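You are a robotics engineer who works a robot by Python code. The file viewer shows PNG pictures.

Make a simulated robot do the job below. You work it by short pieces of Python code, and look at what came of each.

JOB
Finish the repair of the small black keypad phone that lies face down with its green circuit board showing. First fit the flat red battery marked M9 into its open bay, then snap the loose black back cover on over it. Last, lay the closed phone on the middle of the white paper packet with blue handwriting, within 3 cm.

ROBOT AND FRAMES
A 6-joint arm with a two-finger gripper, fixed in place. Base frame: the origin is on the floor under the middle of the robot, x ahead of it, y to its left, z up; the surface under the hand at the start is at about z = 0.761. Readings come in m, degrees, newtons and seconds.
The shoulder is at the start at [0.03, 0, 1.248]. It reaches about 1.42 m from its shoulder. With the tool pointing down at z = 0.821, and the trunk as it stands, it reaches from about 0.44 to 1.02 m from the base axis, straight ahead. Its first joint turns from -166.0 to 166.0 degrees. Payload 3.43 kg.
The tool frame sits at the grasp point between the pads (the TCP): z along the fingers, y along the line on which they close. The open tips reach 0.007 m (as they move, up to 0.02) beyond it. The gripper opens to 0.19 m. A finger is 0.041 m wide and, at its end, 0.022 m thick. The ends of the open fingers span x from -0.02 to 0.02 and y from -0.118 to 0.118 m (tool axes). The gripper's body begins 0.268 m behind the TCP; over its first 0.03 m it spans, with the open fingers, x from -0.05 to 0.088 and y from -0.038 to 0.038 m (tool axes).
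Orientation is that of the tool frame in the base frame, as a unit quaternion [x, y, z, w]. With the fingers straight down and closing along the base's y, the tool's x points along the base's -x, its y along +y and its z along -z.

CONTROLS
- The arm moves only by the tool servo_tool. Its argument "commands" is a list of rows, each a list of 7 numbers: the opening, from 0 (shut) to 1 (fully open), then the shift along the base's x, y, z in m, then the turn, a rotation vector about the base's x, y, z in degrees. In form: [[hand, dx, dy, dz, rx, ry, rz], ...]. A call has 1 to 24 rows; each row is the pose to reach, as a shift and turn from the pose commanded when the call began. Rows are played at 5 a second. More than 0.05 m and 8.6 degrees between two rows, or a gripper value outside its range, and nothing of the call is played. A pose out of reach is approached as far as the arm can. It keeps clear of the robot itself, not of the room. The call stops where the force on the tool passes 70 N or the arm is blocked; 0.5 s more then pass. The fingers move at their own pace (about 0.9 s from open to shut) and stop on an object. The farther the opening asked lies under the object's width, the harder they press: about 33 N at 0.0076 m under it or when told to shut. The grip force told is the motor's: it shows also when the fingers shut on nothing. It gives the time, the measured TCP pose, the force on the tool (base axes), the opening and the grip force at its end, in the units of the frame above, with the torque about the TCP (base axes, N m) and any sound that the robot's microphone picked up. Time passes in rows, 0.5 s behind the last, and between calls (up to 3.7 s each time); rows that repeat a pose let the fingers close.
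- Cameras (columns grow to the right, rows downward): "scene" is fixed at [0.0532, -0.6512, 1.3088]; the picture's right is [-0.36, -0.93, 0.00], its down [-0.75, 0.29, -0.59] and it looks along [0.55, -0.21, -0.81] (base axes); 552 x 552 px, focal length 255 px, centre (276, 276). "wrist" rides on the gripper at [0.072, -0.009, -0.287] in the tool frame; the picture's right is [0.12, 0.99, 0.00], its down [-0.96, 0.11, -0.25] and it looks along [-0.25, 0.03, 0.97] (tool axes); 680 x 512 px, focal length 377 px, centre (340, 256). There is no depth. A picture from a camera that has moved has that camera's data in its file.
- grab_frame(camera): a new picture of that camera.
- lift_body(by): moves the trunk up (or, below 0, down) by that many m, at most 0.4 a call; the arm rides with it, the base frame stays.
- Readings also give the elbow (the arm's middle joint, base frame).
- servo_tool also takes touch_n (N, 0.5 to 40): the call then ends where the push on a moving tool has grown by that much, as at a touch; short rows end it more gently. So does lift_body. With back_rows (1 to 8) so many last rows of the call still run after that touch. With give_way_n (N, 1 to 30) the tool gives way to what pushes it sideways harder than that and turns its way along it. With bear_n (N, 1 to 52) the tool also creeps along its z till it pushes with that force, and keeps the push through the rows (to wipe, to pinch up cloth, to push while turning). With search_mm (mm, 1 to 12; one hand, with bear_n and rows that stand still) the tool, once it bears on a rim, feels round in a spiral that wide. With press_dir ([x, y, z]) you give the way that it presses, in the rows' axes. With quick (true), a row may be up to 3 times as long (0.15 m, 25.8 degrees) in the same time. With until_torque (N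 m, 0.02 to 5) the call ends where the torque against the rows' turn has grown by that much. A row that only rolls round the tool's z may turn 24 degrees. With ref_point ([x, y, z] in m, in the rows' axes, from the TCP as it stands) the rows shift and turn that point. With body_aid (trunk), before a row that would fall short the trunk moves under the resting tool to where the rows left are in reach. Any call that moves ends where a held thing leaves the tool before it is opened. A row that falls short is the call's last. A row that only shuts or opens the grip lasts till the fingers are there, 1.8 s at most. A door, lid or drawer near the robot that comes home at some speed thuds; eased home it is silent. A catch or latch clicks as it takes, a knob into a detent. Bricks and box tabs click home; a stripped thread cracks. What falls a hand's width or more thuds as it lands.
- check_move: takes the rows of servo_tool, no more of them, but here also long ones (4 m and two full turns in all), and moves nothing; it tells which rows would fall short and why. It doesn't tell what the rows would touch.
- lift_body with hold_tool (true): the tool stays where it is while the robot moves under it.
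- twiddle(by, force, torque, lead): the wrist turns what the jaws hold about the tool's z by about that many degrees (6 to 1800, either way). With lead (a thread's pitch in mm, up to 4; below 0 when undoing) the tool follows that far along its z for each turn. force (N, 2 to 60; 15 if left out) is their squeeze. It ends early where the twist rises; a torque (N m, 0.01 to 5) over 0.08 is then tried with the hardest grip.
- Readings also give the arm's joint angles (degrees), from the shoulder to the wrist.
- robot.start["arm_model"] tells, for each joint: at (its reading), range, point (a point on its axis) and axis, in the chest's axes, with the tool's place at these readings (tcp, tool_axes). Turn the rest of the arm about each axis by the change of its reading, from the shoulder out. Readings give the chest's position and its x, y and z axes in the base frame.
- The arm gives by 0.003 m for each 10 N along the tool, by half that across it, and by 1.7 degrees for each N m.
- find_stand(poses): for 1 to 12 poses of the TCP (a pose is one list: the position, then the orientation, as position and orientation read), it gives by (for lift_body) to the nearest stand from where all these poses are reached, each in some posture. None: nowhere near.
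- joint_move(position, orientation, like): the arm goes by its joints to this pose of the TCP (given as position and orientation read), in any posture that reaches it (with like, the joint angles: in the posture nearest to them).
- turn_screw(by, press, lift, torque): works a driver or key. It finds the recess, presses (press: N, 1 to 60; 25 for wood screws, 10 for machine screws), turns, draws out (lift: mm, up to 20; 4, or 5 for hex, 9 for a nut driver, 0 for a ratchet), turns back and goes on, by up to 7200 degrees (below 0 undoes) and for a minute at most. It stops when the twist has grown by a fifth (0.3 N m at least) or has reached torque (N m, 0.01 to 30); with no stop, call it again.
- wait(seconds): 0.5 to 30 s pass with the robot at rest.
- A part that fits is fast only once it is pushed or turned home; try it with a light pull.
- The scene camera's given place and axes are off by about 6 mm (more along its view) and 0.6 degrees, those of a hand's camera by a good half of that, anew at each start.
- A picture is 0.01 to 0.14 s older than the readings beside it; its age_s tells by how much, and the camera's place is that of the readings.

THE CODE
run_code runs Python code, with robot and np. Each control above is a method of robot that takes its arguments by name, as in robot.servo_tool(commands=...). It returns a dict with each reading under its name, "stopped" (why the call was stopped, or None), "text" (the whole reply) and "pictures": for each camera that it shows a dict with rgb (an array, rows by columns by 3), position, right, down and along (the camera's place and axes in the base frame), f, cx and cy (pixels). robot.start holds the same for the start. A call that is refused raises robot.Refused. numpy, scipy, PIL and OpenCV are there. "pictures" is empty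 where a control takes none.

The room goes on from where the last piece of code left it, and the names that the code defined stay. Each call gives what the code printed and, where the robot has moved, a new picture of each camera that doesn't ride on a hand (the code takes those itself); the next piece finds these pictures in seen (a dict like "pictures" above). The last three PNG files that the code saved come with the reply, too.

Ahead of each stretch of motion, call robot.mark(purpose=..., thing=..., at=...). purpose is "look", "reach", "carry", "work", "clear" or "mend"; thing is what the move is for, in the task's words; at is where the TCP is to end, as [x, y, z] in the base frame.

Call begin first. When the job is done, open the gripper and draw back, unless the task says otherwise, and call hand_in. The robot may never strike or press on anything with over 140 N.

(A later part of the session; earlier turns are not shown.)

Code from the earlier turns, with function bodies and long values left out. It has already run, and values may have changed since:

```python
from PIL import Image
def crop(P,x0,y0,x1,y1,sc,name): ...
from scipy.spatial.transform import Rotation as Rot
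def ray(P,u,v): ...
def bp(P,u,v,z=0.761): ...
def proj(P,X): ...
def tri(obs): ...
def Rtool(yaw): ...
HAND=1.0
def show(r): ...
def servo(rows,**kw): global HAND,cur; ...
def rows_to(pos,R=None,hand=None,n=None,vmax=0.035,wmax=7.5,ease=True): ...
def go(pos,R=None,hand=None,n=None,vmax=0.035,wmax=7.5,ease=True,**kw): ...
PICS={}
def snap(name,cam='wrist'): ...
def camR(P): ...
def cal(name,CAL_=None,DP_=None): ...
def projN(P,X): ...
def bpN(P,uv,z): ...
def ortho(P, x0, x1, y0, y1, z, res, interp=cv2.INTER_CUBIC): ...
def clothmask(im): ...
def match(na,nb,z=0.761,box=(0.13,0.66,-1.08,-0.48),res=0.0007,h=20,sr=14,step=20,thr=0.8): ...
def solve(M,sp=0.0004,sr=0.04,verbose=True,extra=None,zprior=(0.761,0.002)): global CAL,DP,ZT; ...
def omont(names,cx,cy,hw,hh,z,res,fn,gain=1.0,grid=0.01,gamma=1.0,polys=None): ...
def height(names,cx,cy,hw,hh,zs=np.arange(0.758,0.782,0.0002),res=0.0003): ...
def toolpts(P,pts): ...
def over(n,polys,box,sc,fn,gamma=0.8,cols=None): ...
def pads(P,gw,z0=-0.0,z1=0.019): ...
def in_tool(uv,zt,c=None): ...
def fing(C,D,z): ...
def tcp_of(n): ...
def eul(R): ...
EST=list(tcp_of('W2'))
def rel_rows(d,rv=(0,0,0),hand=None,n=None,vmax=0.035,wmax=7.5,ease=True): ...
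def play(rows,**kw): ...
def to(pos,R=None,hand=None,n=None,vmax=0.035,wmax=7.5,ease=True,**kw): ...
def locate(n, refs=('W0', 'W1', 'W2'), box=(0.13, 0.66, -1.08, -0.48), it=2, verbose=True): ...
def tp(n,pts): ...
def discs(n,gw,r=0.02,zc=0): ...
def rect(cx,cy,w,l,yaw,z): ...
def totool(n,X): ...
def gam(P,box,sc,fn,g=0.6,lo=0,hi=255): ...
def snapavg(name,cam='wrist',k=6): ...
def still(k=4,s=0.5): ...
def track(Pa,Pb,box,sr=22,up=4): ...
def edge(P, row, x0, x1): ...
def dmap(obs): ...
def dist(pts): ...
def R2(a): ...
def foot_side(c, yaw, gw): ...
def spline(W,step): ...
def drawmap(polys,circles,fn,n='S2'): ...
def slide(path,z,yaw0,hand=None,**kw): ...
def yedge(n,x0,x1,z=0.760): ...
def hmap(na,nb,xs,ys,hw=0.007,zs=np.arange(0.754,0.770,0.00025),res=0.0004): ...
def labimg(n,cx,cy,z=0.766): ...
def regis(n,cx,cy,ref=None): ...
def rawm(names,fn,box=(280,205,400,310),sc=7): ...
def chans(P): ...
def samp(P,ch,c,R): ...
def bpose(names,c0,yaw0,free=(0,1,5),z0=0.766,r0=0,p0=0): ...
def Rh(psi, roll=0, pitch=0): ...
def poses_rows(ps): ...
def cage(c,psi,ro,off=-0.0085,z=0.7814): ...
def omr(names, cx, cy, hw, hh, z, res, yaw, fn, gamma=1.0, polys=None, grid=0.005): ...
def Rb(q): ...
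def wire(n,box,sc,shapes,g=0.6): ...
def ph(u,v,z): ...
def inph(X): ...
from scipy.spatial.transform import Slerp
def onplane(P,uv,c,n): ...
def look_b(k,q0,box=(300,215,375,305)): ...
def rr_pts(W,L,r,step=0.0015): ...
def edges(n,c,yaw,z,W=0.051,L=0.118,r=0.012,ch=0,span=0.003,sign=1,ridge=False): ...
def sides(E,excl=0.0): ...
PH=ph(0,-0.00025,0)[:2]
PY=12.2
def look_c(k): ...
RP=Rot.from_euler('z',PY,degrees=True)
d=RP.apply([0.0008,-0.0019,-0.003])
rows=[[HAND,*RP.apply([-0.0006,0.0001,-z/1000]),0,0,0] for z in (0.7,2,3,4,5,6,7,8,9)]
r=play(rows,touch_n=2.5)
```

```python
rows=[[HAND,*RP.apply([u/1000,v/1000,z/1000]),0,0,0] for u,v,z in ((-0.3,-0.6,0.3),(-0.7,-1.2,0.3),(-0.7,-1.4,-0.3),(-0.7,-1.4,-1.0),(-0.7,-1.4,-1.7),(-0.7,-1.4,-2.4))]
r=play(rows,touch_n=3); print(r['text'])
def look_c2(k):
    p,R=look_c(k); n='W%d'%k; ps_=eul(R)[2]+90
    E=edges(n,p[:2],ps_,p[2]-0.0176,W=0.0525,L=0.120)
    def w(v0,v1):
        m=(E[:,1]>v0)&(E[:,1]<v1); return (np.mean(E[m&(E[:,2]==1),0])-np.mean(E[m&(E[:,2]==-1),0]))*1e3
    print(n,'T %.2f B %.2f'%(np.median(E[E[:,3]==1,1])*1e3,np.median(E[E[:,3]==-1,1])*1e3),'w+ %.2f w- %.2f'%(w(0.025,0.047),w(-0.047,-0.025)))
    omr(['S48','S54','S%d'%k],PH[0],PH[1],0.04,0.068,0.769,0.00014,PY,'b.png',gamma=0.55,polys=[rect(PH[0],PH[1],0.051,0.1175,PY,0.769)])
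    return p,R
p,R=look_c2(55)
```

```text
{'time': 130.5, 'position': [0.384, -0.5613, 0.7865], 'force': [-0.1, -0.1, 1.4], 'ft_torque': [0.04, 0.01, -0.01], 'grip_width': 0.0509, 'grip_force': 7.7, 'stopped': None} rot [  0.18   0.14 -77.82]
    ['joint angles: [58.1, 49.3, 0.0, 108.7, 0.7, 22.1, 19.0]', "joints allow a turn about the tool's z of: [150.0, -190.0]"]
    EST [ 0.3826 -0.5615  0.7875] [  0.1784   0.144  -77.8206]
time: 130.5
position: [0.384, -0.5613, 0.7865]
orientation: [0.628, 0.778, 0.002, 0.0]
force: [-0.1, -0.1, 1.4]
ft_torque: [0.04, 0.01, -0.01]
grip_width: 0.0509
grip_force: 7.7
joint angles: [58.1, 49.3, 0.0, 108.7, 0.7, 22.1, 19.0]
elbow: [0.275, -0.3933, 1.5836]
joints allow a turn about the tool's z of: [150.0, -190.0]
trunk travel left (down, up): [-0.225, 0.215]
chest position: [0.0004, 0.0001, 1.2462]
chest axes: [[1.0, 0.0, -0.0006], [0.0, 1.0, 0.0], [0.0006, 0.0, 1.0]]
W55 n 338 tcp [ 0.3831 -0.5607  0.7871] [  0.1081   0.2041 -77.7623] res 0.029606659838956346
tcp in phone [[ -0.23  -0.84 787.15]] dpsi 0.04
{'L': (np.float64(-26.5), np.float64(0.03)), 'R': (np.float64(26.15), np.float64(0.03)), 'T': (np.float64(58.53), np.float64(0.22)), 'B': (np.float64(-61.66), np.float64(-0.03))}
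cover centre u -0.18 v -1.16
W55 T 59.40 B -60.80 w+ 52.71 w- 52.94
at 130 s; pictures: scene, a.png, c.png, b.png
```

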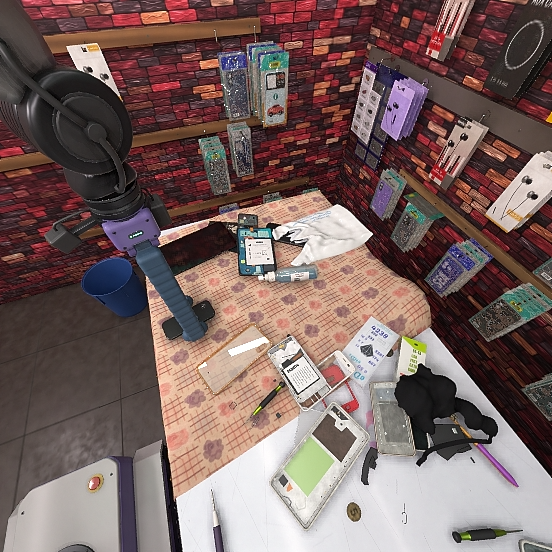

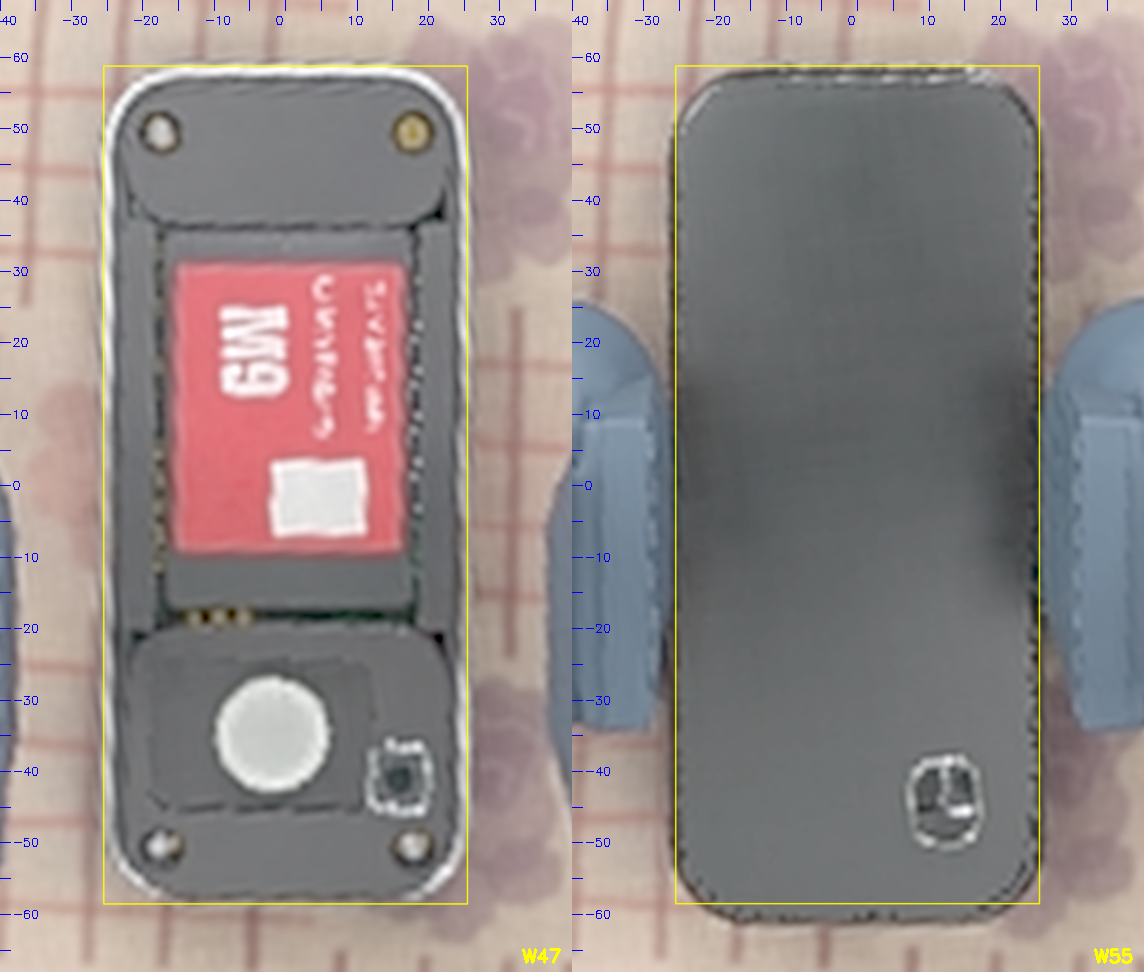

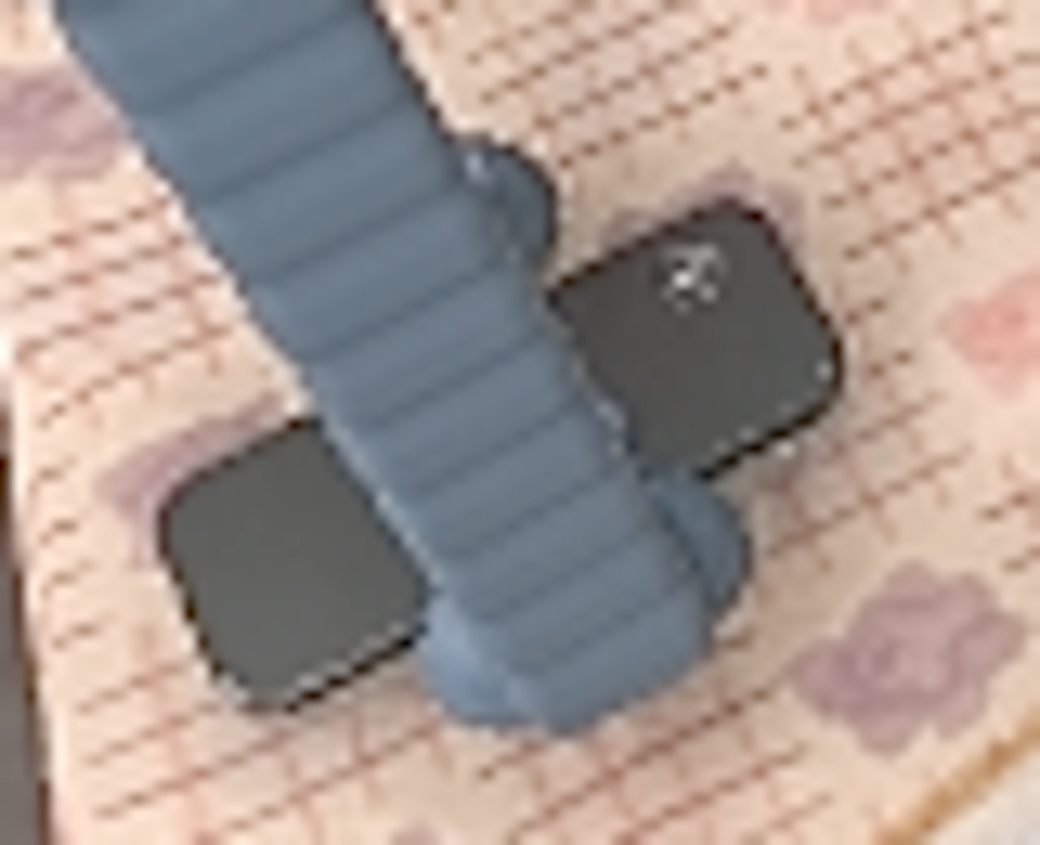

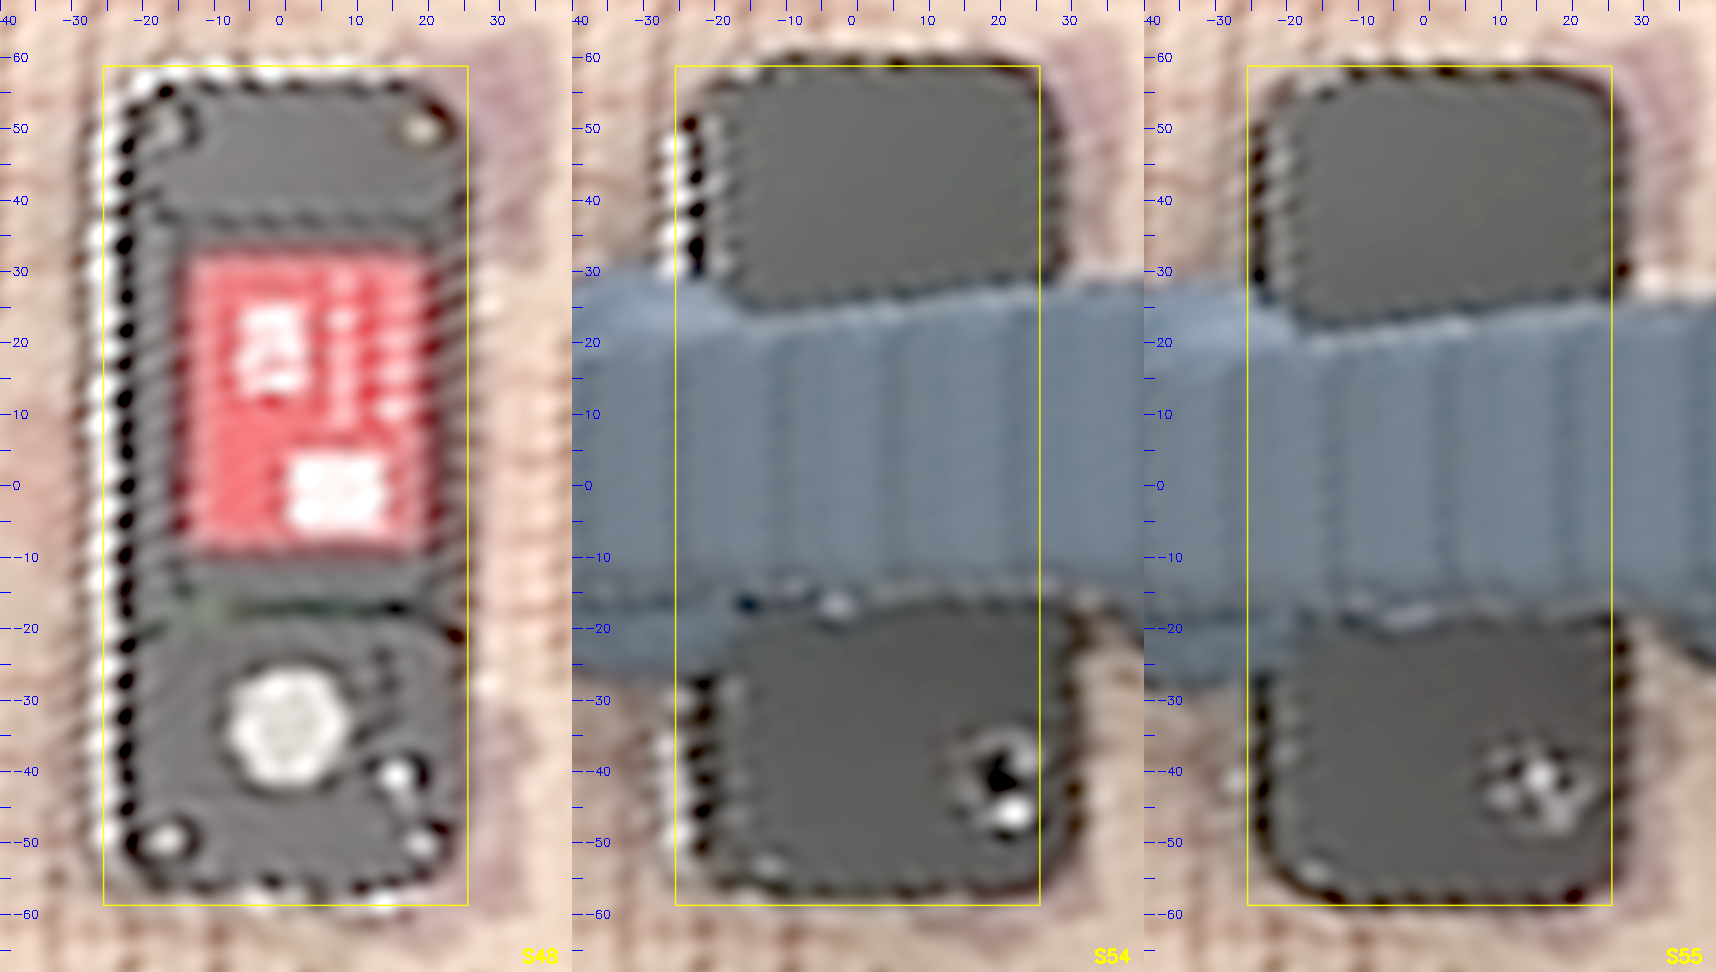

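```python
robot.mark(purpose='work',thing='black back cover',at=[0.383,-0.561,0.793])
rows=[[0.058/0.19,0,0,0,0,0,0],[0.058/0.19,0,0.0002,0.007,0,0,0],[0.052/0.19,0,0.0004,0.013,0,0,0],[0.030/0.19,0,0.0005,0.015,0,0,0],[0.008/0.19,0,0.0005,0.0135,0,0,0]]
r=play(rows); print(r['text'])
r=play([[HAND,0,0,-z/1000,0,0,0] for z in (2.5,4.5,6,7,8,9,10,11,12,13,14,15,16,17,18)],touch_n=25)
print(r['text'])
```

```text
{'time': 132.0, 'position': [0.3827, -0.5614, 0.8014], 'force': [0.9, -1.0, 0.1], 'ft_torque': [0.03, -0.01, 0.01], 'grip_width': 0.0088, 'grip_force': 0.0, 'stopped': None} rot [ -0.18  -0.14 -77.91]
    ['joint angles: [57.8, 48.0, 0.0, 109.2, -0.5, 22.7, 20.5]', "joints allow a turn about the tool's z of: [150.0, -190.0]", 'heard: snap']
    EST [ 0.3826 -0.561   0.801 ] [  0.1784   0.144  -77.8206]
time: 132.0
position: [0.3827, -0.5614, 0.8014]
orientation: [0.629, 0.778, -0.002, 0.0]
force: [0.9, -1.0, 0.1]
ft_torque: [0.03, -0.01, 0.01]
grip_width: 0.0088
grip_force: 0.0
joint angles: [57.8, 48.0, 0.0, 109.2, -0.5, 22.7, 20.5]
elbow: [0.2719, -0.3839, 1.5994]
joints allow a turn about the tool's z of: [150.0, -190.0]
trunk travel left (down, up): [-0.225, 0.215]
chest position: [0.0005, 0.0, 1.2462]
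chest axes: [[1.0, 0.0, -0.0006], [0.0, 1.0, 0.0002], [0.0006, -0.0002, 1.0]]
heard: snap
{'time': 135.3, 'position': [0.3827, -0.5617, 0.7948], 'force': [-1.2, -1.6, 5.3], 'ft_torque': [-0.04, -0.04, -0.02], 'grip_width': 0.0088, 'grip_force': 0.3, 'stopped': "stopped in row 14: the force on the tool changed by as much as was asked; the commanded pose now lies on the row's line, as far along as the tool got"} rot [ -0.11  -0.23 -77.91]
    ['joint angles: [57.8, 48.5, 0.0, 109.1, -0.4, 22.3, 20.4]', "joints allow a turn about the tool's z of: [150.0, -190.0]", "stopped in row 14: the force on the tool changed by as much as was asked; the commanded pose now lies on the row's line, as far along as the tool got"]
    EST [ 0.3827 -0.5617  0.7948] [ -0.1061  -0.2331 -77.9097]
time: 135.3
position: [0.3827, -0.5617, 0.7948]
orientation: [0.629, 0.778, -0.002, 0.001]
force: [-1.2, -1.6, 5.3]
ft_torque: [-0.04, -0.04, -0.02]
grip_width: 0.0088
grip_force: 0.3
joint angles: [57.8, 48.5, 0.0, 109.1, -0.4, 22.3, 20.4]
elbow: [0.2752, -0.3866, 1.5911]
joints allow a turn about the tool's z of: [150.0, -190.0]
trunk travel left (down, up): [-0.225, 0.215]
chest position: [0.0002, 0.0, 1.2461]
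chest axes: [[1.0, 0.0, -0.0004], [0.0, 1.0, 0.0002], [0.0004, -0.0002, 1.0]]
stopped in row 14: the force on the tool changed by as much as was asked; the commanded pose now lies on the row's line, as far along as the tool got
at 135 s; pictures: scene
```

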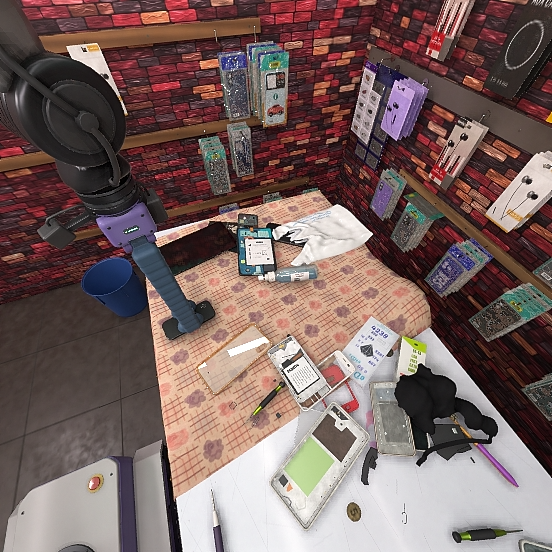

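```python
omont(['W1','W49'],0.165,-0.915,0.10,0.115,0.762,0.00022,'a.png',gamma=0.9)
omont(['W0','S48'],0.165,-0.915,0.10,0.115,0.762,0.00022,'b.png',gamma=0.9)
```

```text
at 135 s; pictures: a.png, b.png
```

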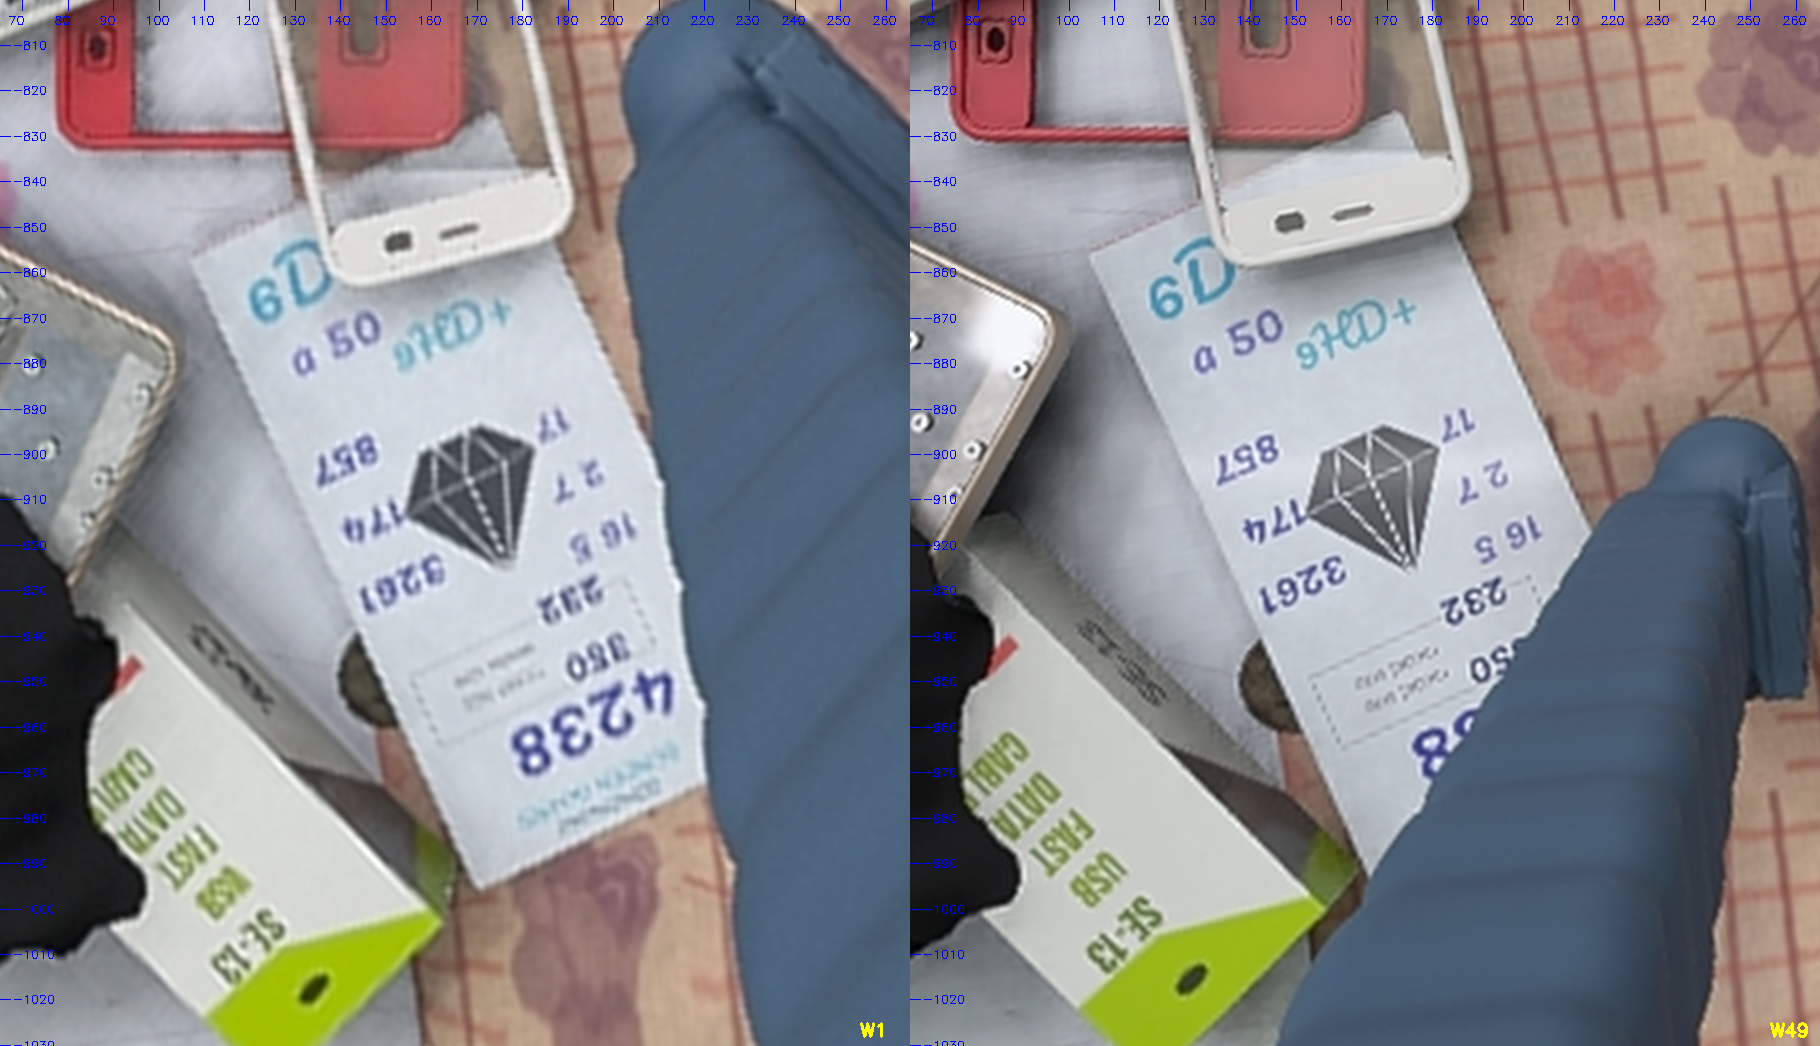

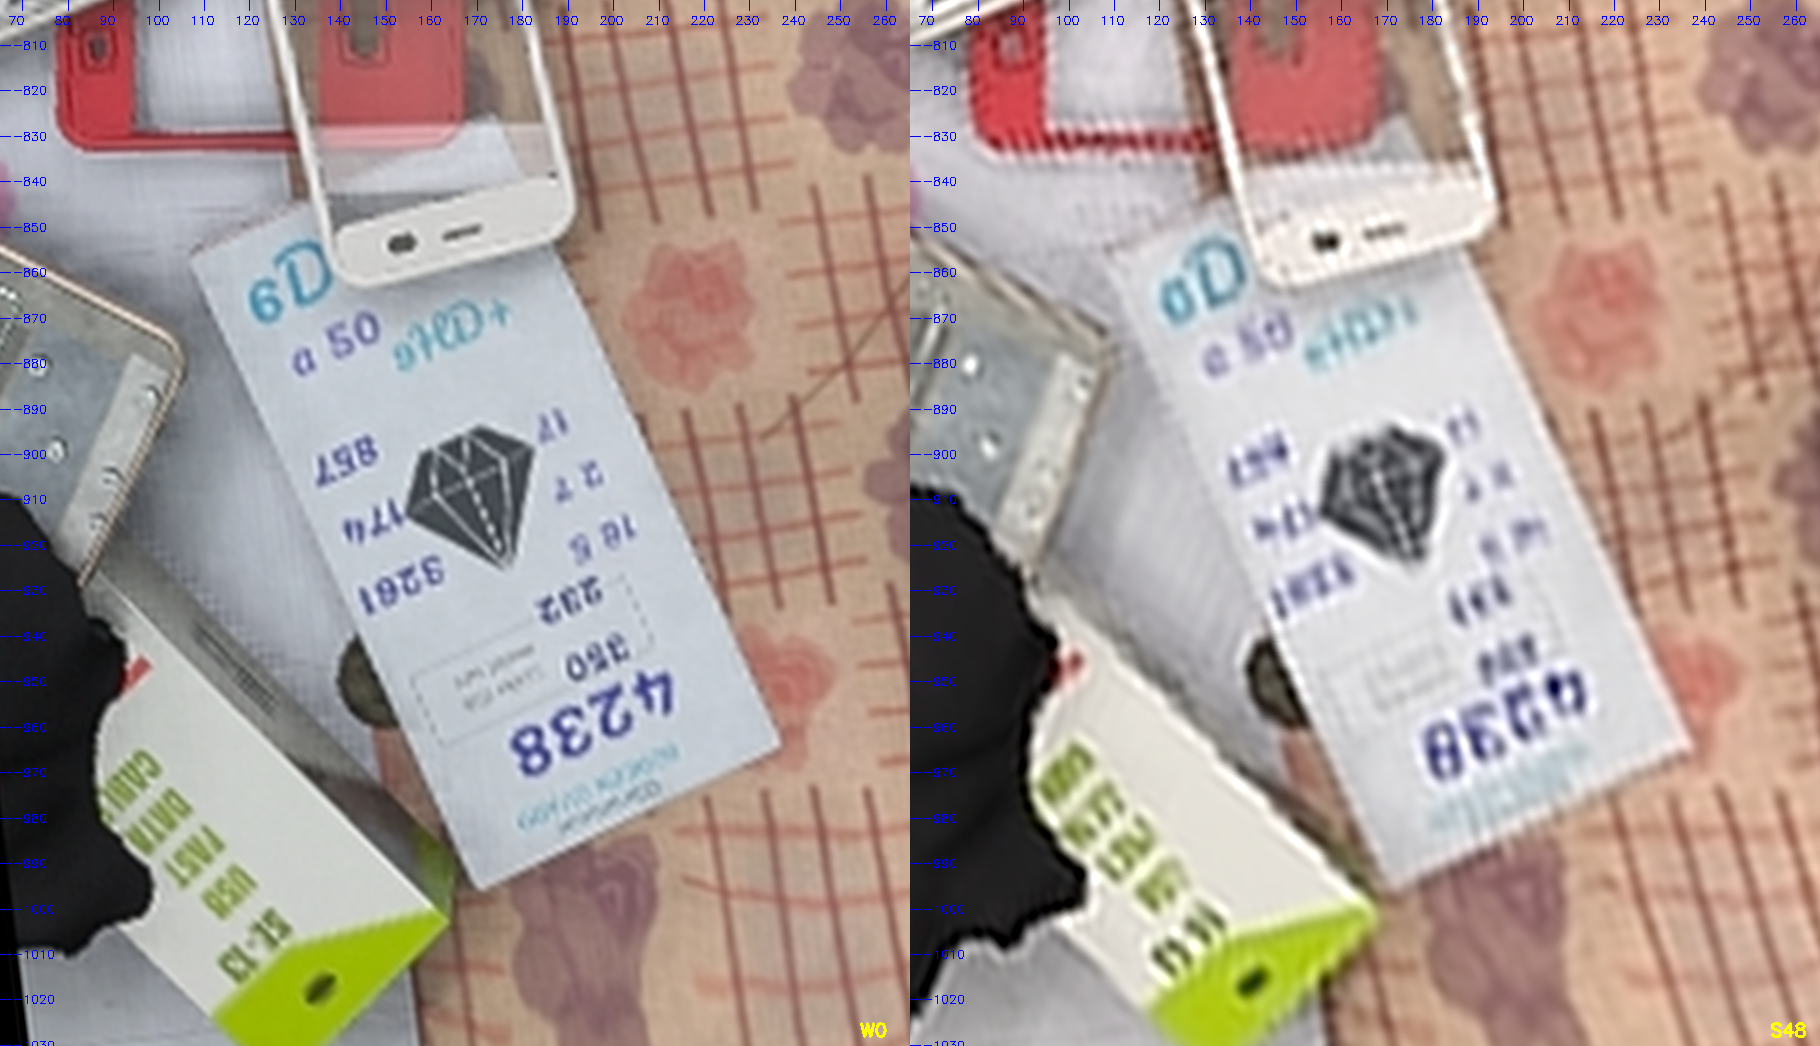

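```python
g=ph(0,0.0175,0.7828)
robot.mark(purpose='reach',thing='closed phone',at=[float(x) for x in g])
p0=EST[0].copy(); R1=Rh(PY); ps=[]
for s,z,h in ((0,0.7995,0.0088),(0.25,0.8015,0.028),(0.6,0.801,0.050),(0.9,0.798,0.062),(1,0.792,0.062),(1,0.786,0.062),(1,0.7832,0.062)):
    ps.append((h/0.19,np.array([*(p0[:2]+(g[:2]+[0,-0.001]-p0[:2])*s),z]),R1))
r=play(poses_rows(ps)); print(r['text'])
snapavg('W56','wrist',10); snapavg('S56','scene',16)
p,R=locate('W56',refs=('W47','W48','W42','W1')); print('tcp in phone',(inph(p)*1e3).round(2))
for n,z in (('W56',0.7705),('W55',0.7705)): print(n,sides(edges(n,PH,PY,z,W=0.0525,L=0.120),0.0))
omr(['W55','W56','S56'],PH[0],PH[1],0.04,0.068,0.7705,0.00014,PY,'a.png',gamma=0.5,polys=[rect(PH[0],PH[1],0.051,0.1175,PY,0.769)])
```

```text
{'time': 137.0, 'position': [0.3796, -0.5436, 0.7823], 'force': [0.0, 0.6, -0.6], 'ft_torque': [-0.02, -0.02, 0.01], 'grip_width': 0.0615, 'grip_force': 0.0, 'stopped': None} rot [  0.11   0.23 -77.66]
    ['joint angles: [57.4, 49.0, 0.0, 111.4, 0.4, 19.7, 20.1]', "joints allow a turn about the tool's z of: [150.0, -190.0]"]
    EST [ 0.3795 -0.5437  0.7832] [  0.    0.  -77.8]
time: 137.0
position: [0.3796, -0.5436, 0.7823]
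orientation: [0.627, 0.779, 0.002, -0.001]
force: [0.0, 0.6, -0.6]
ft_torque: [-0.02, -0.02, 0.01]
grip_width: 0.0615
grip_force: 0.0
joint angles: [57.4, 49.0, 0.0, 111.4, 0.4, 19.7, 20.1]
elbow: [0.278, -0.3872, 1.5901]
joints allow a turn about the tool's z of: [150.0, -190.0]
trunk travel left (down, up): [-0.225, 0.215]
chest position: [0.0004, 0.0001, 1.2462]
chest axes: [[1.0, 0.0, -0.0006], [0.0, 1.0, 0.0001], [0.0006, -0.0001, 1.0]]
W56 n 322 tcp [ 0.38   -0.5416  0.7816] [ -0.0049   0.1443 -77.8179] res 0.02746488727628097
tcp in phone [[  0.74  18.53 781.58]]
W56 {'L': (np.float64(-26.7), np.float64(-0.11)), 'R': (np.float64(25.77), np.float64(-0.04)), 'T': (np.float64(58.94), np.float64(0.7)), 'B': (np.float64(-60.78), np.float64(-0.16))}
W55 {'L': (np.float64(-26.54), np.float64(-0.09)), 'R': (np.float64(25.95), np.float64(-0.01)), 'T': (np.float64(58.57), np.float64(0.19)), 'B': (np.float64(-61.25), np.float64(-0.02))}
at 137 s; pictures: scene, a.png
```

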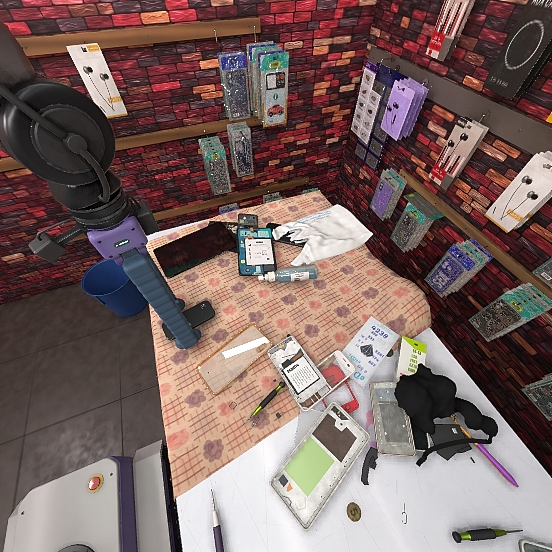

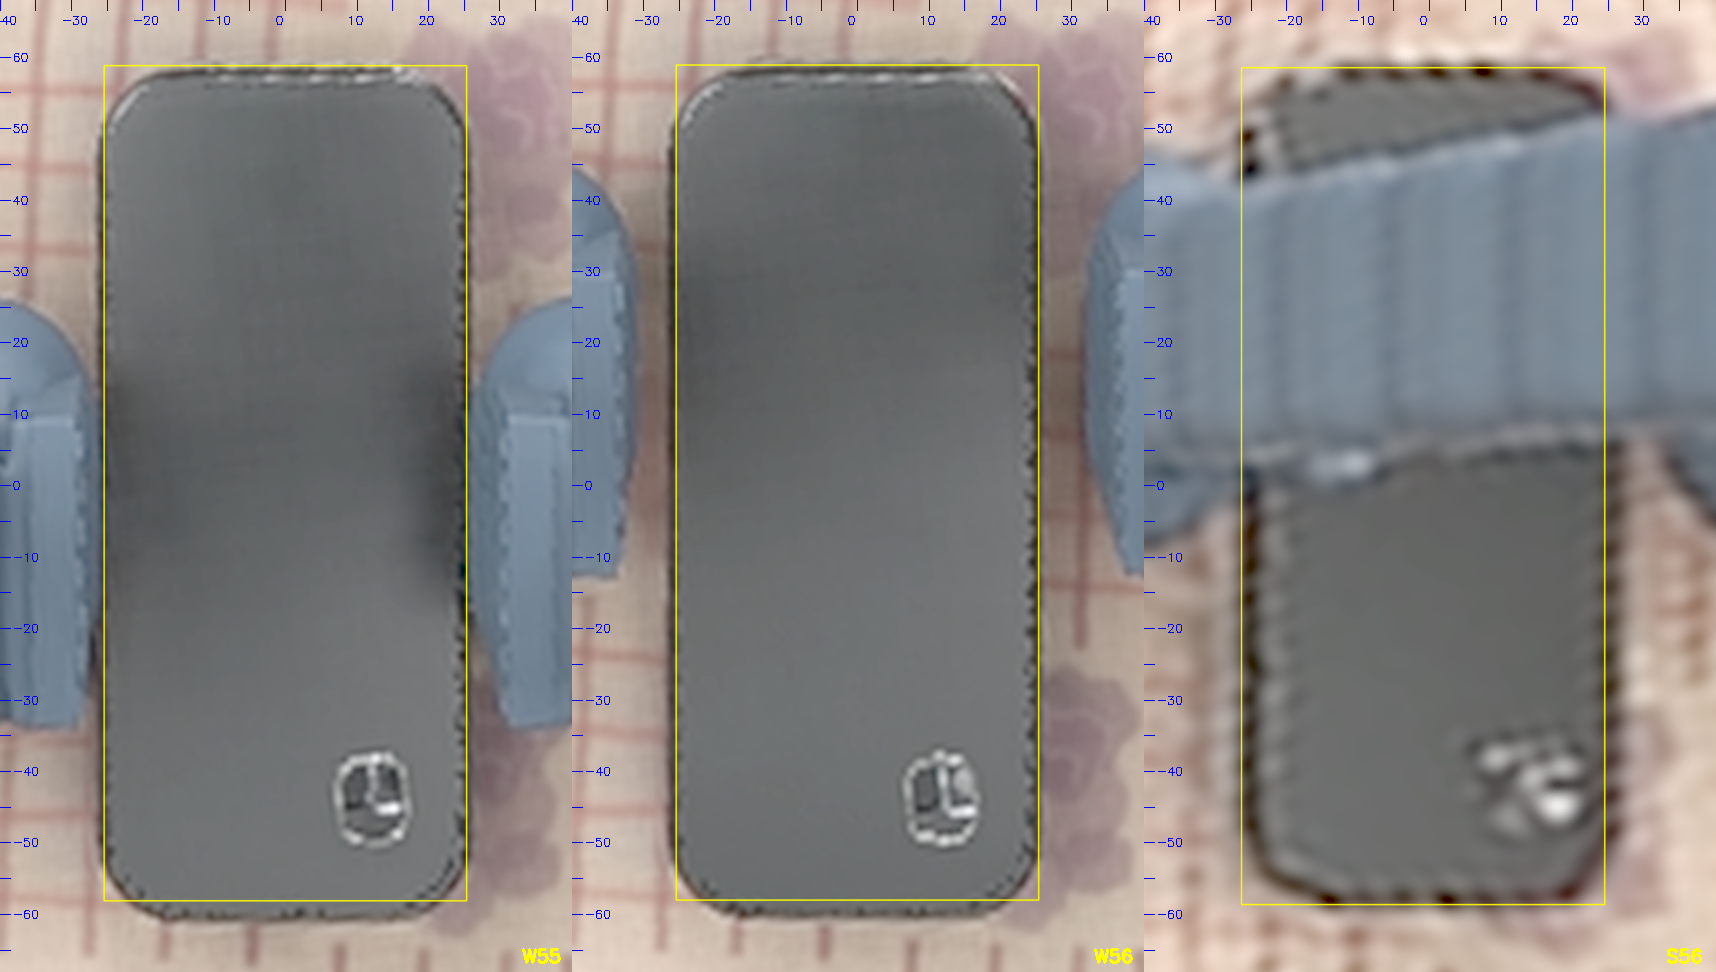

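```python
d=RP.apply([-0.0008,0,0.0005])
r=play([[gp/0.19,*d,0,0,0] for gp in (0.055,0.0505,0.0462)]); print(r['text'])
robot.mark(purpose='carry',thing='closed phone',at=[0.173,-0.900,0.784])
r=play([[HAND,x/1000,y/1000,z/1000,0,0,0] for x,y,z in ((0,0,1.5),(0,0,5),(0,-0.5,11),(-1.5,-3,19),(-4,-8,27))]); print(r['text'])
snapavg('W57','wrist',10); snapavg('S57','scene',16)
Image.fromarray(np.hstack([wire(n,(280,165,400,350),5,[],g=0.5) for n in ('W56','W57')])).save('b.png')
Image.fromarray(np.hstack([wire(n,(150,285,230,355),11,[],g=0.6) for n in ('S56','S57')])).save('a.png')
```

```text
{'time': 137.9, 'position': [0.3792, -0.5436, 0.7825], 'force': [0.0, -0.3, 0.9], 'ft_torque': [-0.01, 0.01, -0.03], 'grip_width': 0.0519, 'grip_force': 19.6, 'stopped': None} rot [  0.02   0.16 -77.66]
    ['mean force: [0.08, 0.44, 0.7]', 'joint angles: [57.4, 49.0, 0.0, 111.4, 0.3, 19.8, 20.2]', "joints allow a turn about the tool's z of: [150.0, -190.0]"]
    EST [ 0.3787 -0.5439  0.7837] [  0.    0.  -77.8]
time: 137.9
position: [0.3792, -0.5436, 0.7825]
orientation: [0.627, 0.779, 0.001, -0.001]
force: [0.0, -0.3, 0.9]
mean force: [0.08, 0.44, 0.7]
ft_torque: [-0.01, 0.01, -0.03]
grip_width: 0.0519
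grip_force: 19.6
joint angles: [57.4, 49.0, 0.0, 111.4, 0.3, 19.8, 20.2]
elbow: [0.278, -0.3872, 1.5901]
joints allow a turn about the tool's z of: [150.0, -190.0]
trunk travel left (down, up): [-0.225, 0.215]
chest position: [0.0006, 0.0001, 1.2462]
chest axes: [[1.0, 0.0, -0.0007], [0.0, 1.0, 0.0001], [0.0007, -0.0001, 1.0]]
{'time': 139.4, 'position': [0.3752, -0.5522, 0.8086], 'force': [0.1, -0.2, -0.4], 'ft_torque': [0.1, 0.01, 0.01], 'grip_width': 0.0519, 'grip_force': 19.7, 'stopped': None} rot [  0.02   0.16 -77.66]
    ['joint angles: [58.2, 46.8, 0.0, 110.7, 0.3, 22.6, 19.3]', "joints allow a turn about the tool's z of: [150.0, -190.0]"]
    EST [ 0.3747 -0.5519  0.8107] [  0.    0.  -77.8]
time: 139.4
position: [0.3752, -0.5522, 0.8086]
orientation: [0.627, 0.779, 0.001, -0.001]
force: [0.1, -0.2, -0.4]
ft_torque: [0.1, 0.01, 0.01]
grip_width: 0.0519
grip_force: 19.7
joint angles: [58.2, 46.8, 0.0, 110.7, 0.3, 22.6, 19.3]
elbow: [0.2641, -0.3781, 1.6065]
joints allow a turn about the tool's z of: [150.0, -190.0]
trunk travel left (down, up): [-0.225, 0.215]
chest position: [0.0006, -0.0001, 1.2462]
chest axes: [[1.0, 0.0, -0.0008], [0.0, 1.0, 0.0003], [0.0008, -0.0003, 1.0]]
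at 139 s; pictures: scene, b.png, a.png
```

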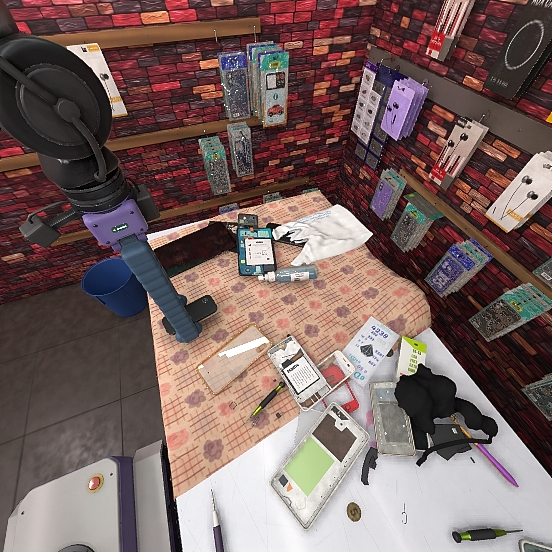

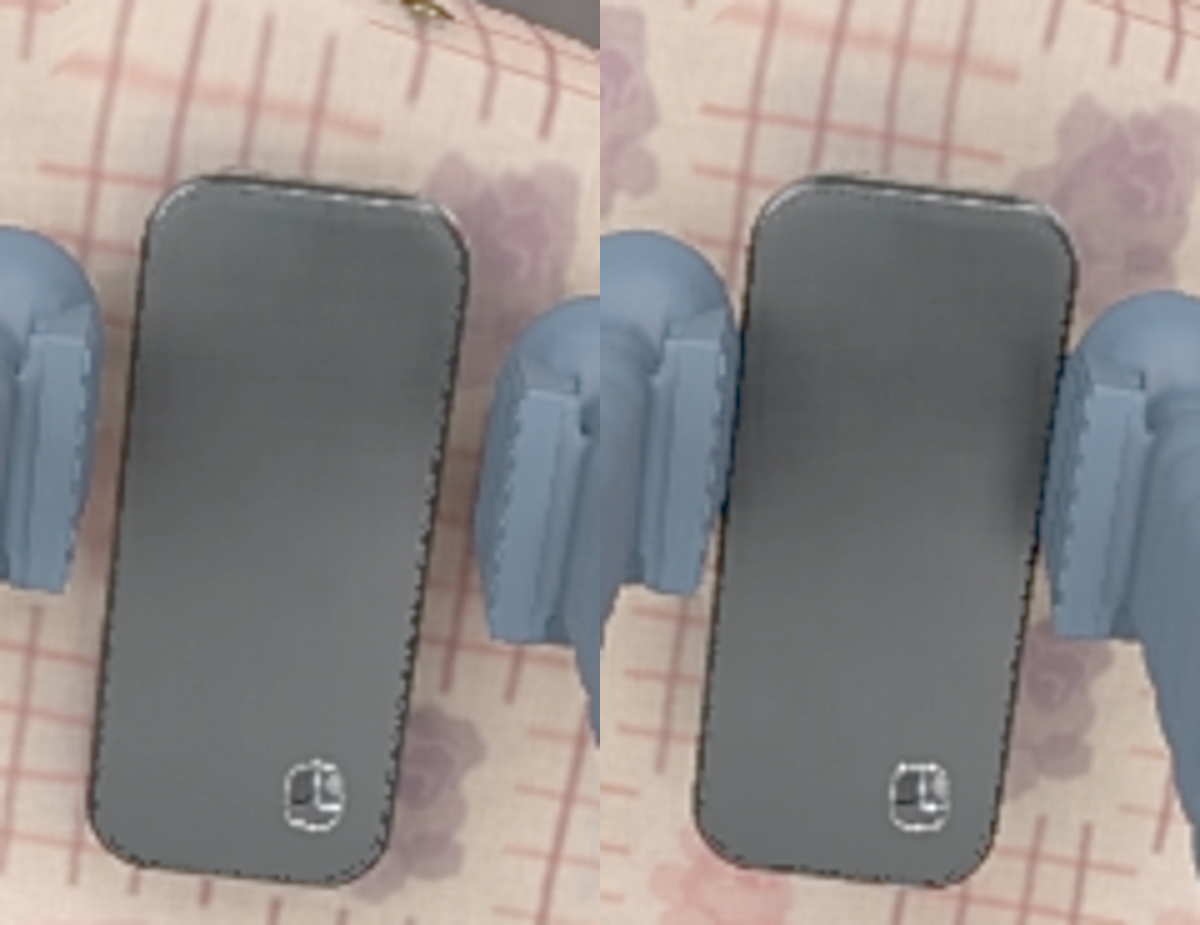

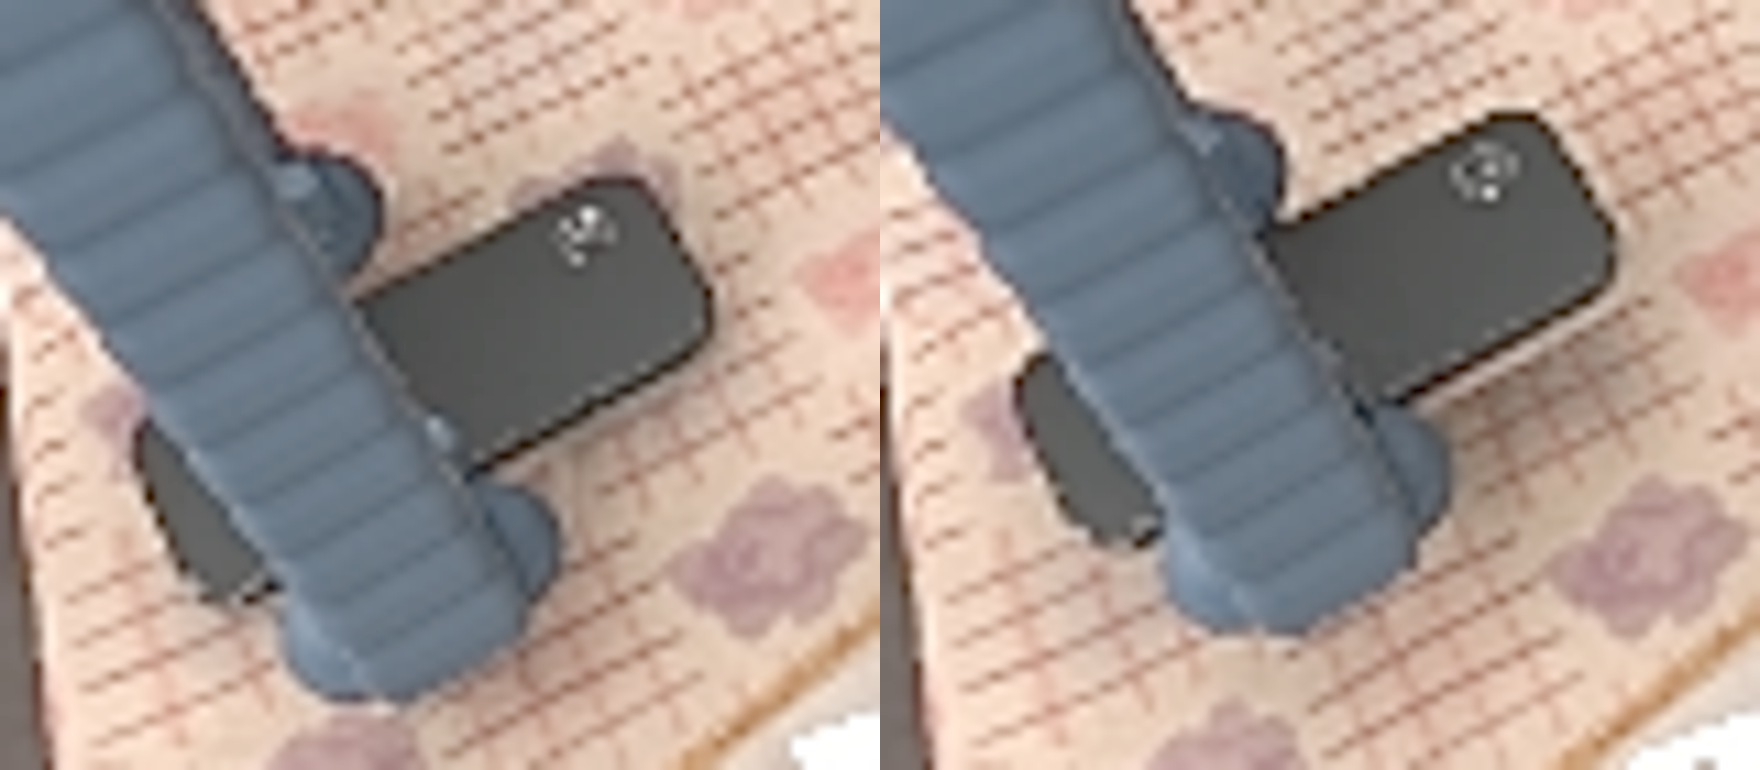

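```python
YP=18; cT=np.array([0.179,-0.918,0]); tgt=cT+Rot.from_euler('z',YP,degrees=True).apply([0.0003,0.0189,0.806])+[0.0003,-0.001,0]
robot.mark(purpose='carry',thing='closed phone',at=[float(tgt[0]),float(tgt[1]),0.784])
p0=EST[0].copy(); sl=Slerp([0,1],Rot.concatenate([EST[1],Rh(YP)])); ps=[];N=16
for i in range(1,N+1):
    t=i/N; s=0.15*t+0.85*(3*t*t-2*t**3); b=np.sin(np.pi*t)**0.8 if t<1 else 0
    ps.append((HAND,p0+(tgt-p0)*s+np.array([0.02*np.sin(np.pi*s),0,0.034*b]),sl(s)))
rows=poses_rows(ps); print(robot.check_move(commands=[[float(x) for x in r] for r in rows])['text'])
r=play(rows); print(r['text'])
snapavg('W58','wrist',10); snapavg('S58','scene',8)
p,R=locate('W58',refs=('W0','W1','W2','W49')); psi=eul(R)[2]+90
S=sides(edges('W58',(p+R.apply([-0.0189,0,0]))[:2],psi,p[2]-0.0118,W=0.0525,L=0.120),0.0); print(S)
Rz=Rot.from_euler('z',psi,degrees=True); c=p+Rz.apply([-0.0003,-0.0189,0]); print('phone centre',c,psi)
fl=p+Rz.apply([-0.0475,0,0]); fr=p+Rz.apply([0.0475,0,0])
omont(['W0','W58'],0.165,-0.915,0.10,0.115,0.762,0.00022,'a.png',gamma=0.9,polys=[rect(c[0],c[1],0.052,0.119,psi,0.762),rect(fl[0],fl[1],0.038,0.042,psi,0.762),rect(fr[0],fr[1],0.038,0.042,psi,0.762)])
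gam(PICS['S58'],(310,280,450,410),7,'b.png',g=0.8)
```

```text
every row is in reach
{'time': 143.1, 'position': [0.1728, -0.8998, 0.8038], 'force': [-0.1, -0.4, -0.8], 'ft_torque': [-0.02, 0.01, 0.01], 'grip_width': 0.0519, 'grip_force': 19.3, 'stopped': None} rot [  0.13  -0.19 -72.02]
    ['joint angles: [81.1, 65.8, 0.0, 60.6, 0.4, 53.4, -9.3]', "joints allow a turn about the tool's z of: [180.0, -160.0]"]
    EST [ 0.1737 -0.9009  0.806 ] [  0.   0. -72.]
time: 143.1
position: [0.1728, -0.8998, 0.8038]
orientation: [0.588, 0.809, 0.0, 0.002]
force: [-0.1, -0.4, -0.8]
ft_torque: [-0.02, 0.01, 0.01]
grip_width: 0.0519
grip_force: 19.3
joint angles: [81.1, 65.8, 0.0, 60.6, 0.4, 53.4, -9.3]
elbow: [0.1122, -0.5295, 1.4399]
joints allow a turn about the tool's z of: [180.0, -160.0]
trunk travel left (down, up): [-0.225, 0.215]
chest position: [0.0001, 0.0002, 1.2462]
chest axes: [[1.0, 0.0, -0.0003], [0.0, 1.0, -0.0001], [0.0003, 0.0001, 1.0]]
W58 n 201 tcp [ 0.1741 -0.9007  0.8039] [  0.1976  -0.1942 -72.0068] res 0.04256783127347621
{'L': (np.float64(-26.29), np.float64(-0.06)), 'R': (np.float64(26.22), np.float64(-0.04)), 'T': (np.float64(58.79), np.float64(-0.1)), 'B': (np.float64(-61.02), np.float64(-0.49))}
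phone centre [ 0.1797 -0.9188  0.8039] 17.993238918982527
at 143 s; pictures: scene, a.png, b.png
```

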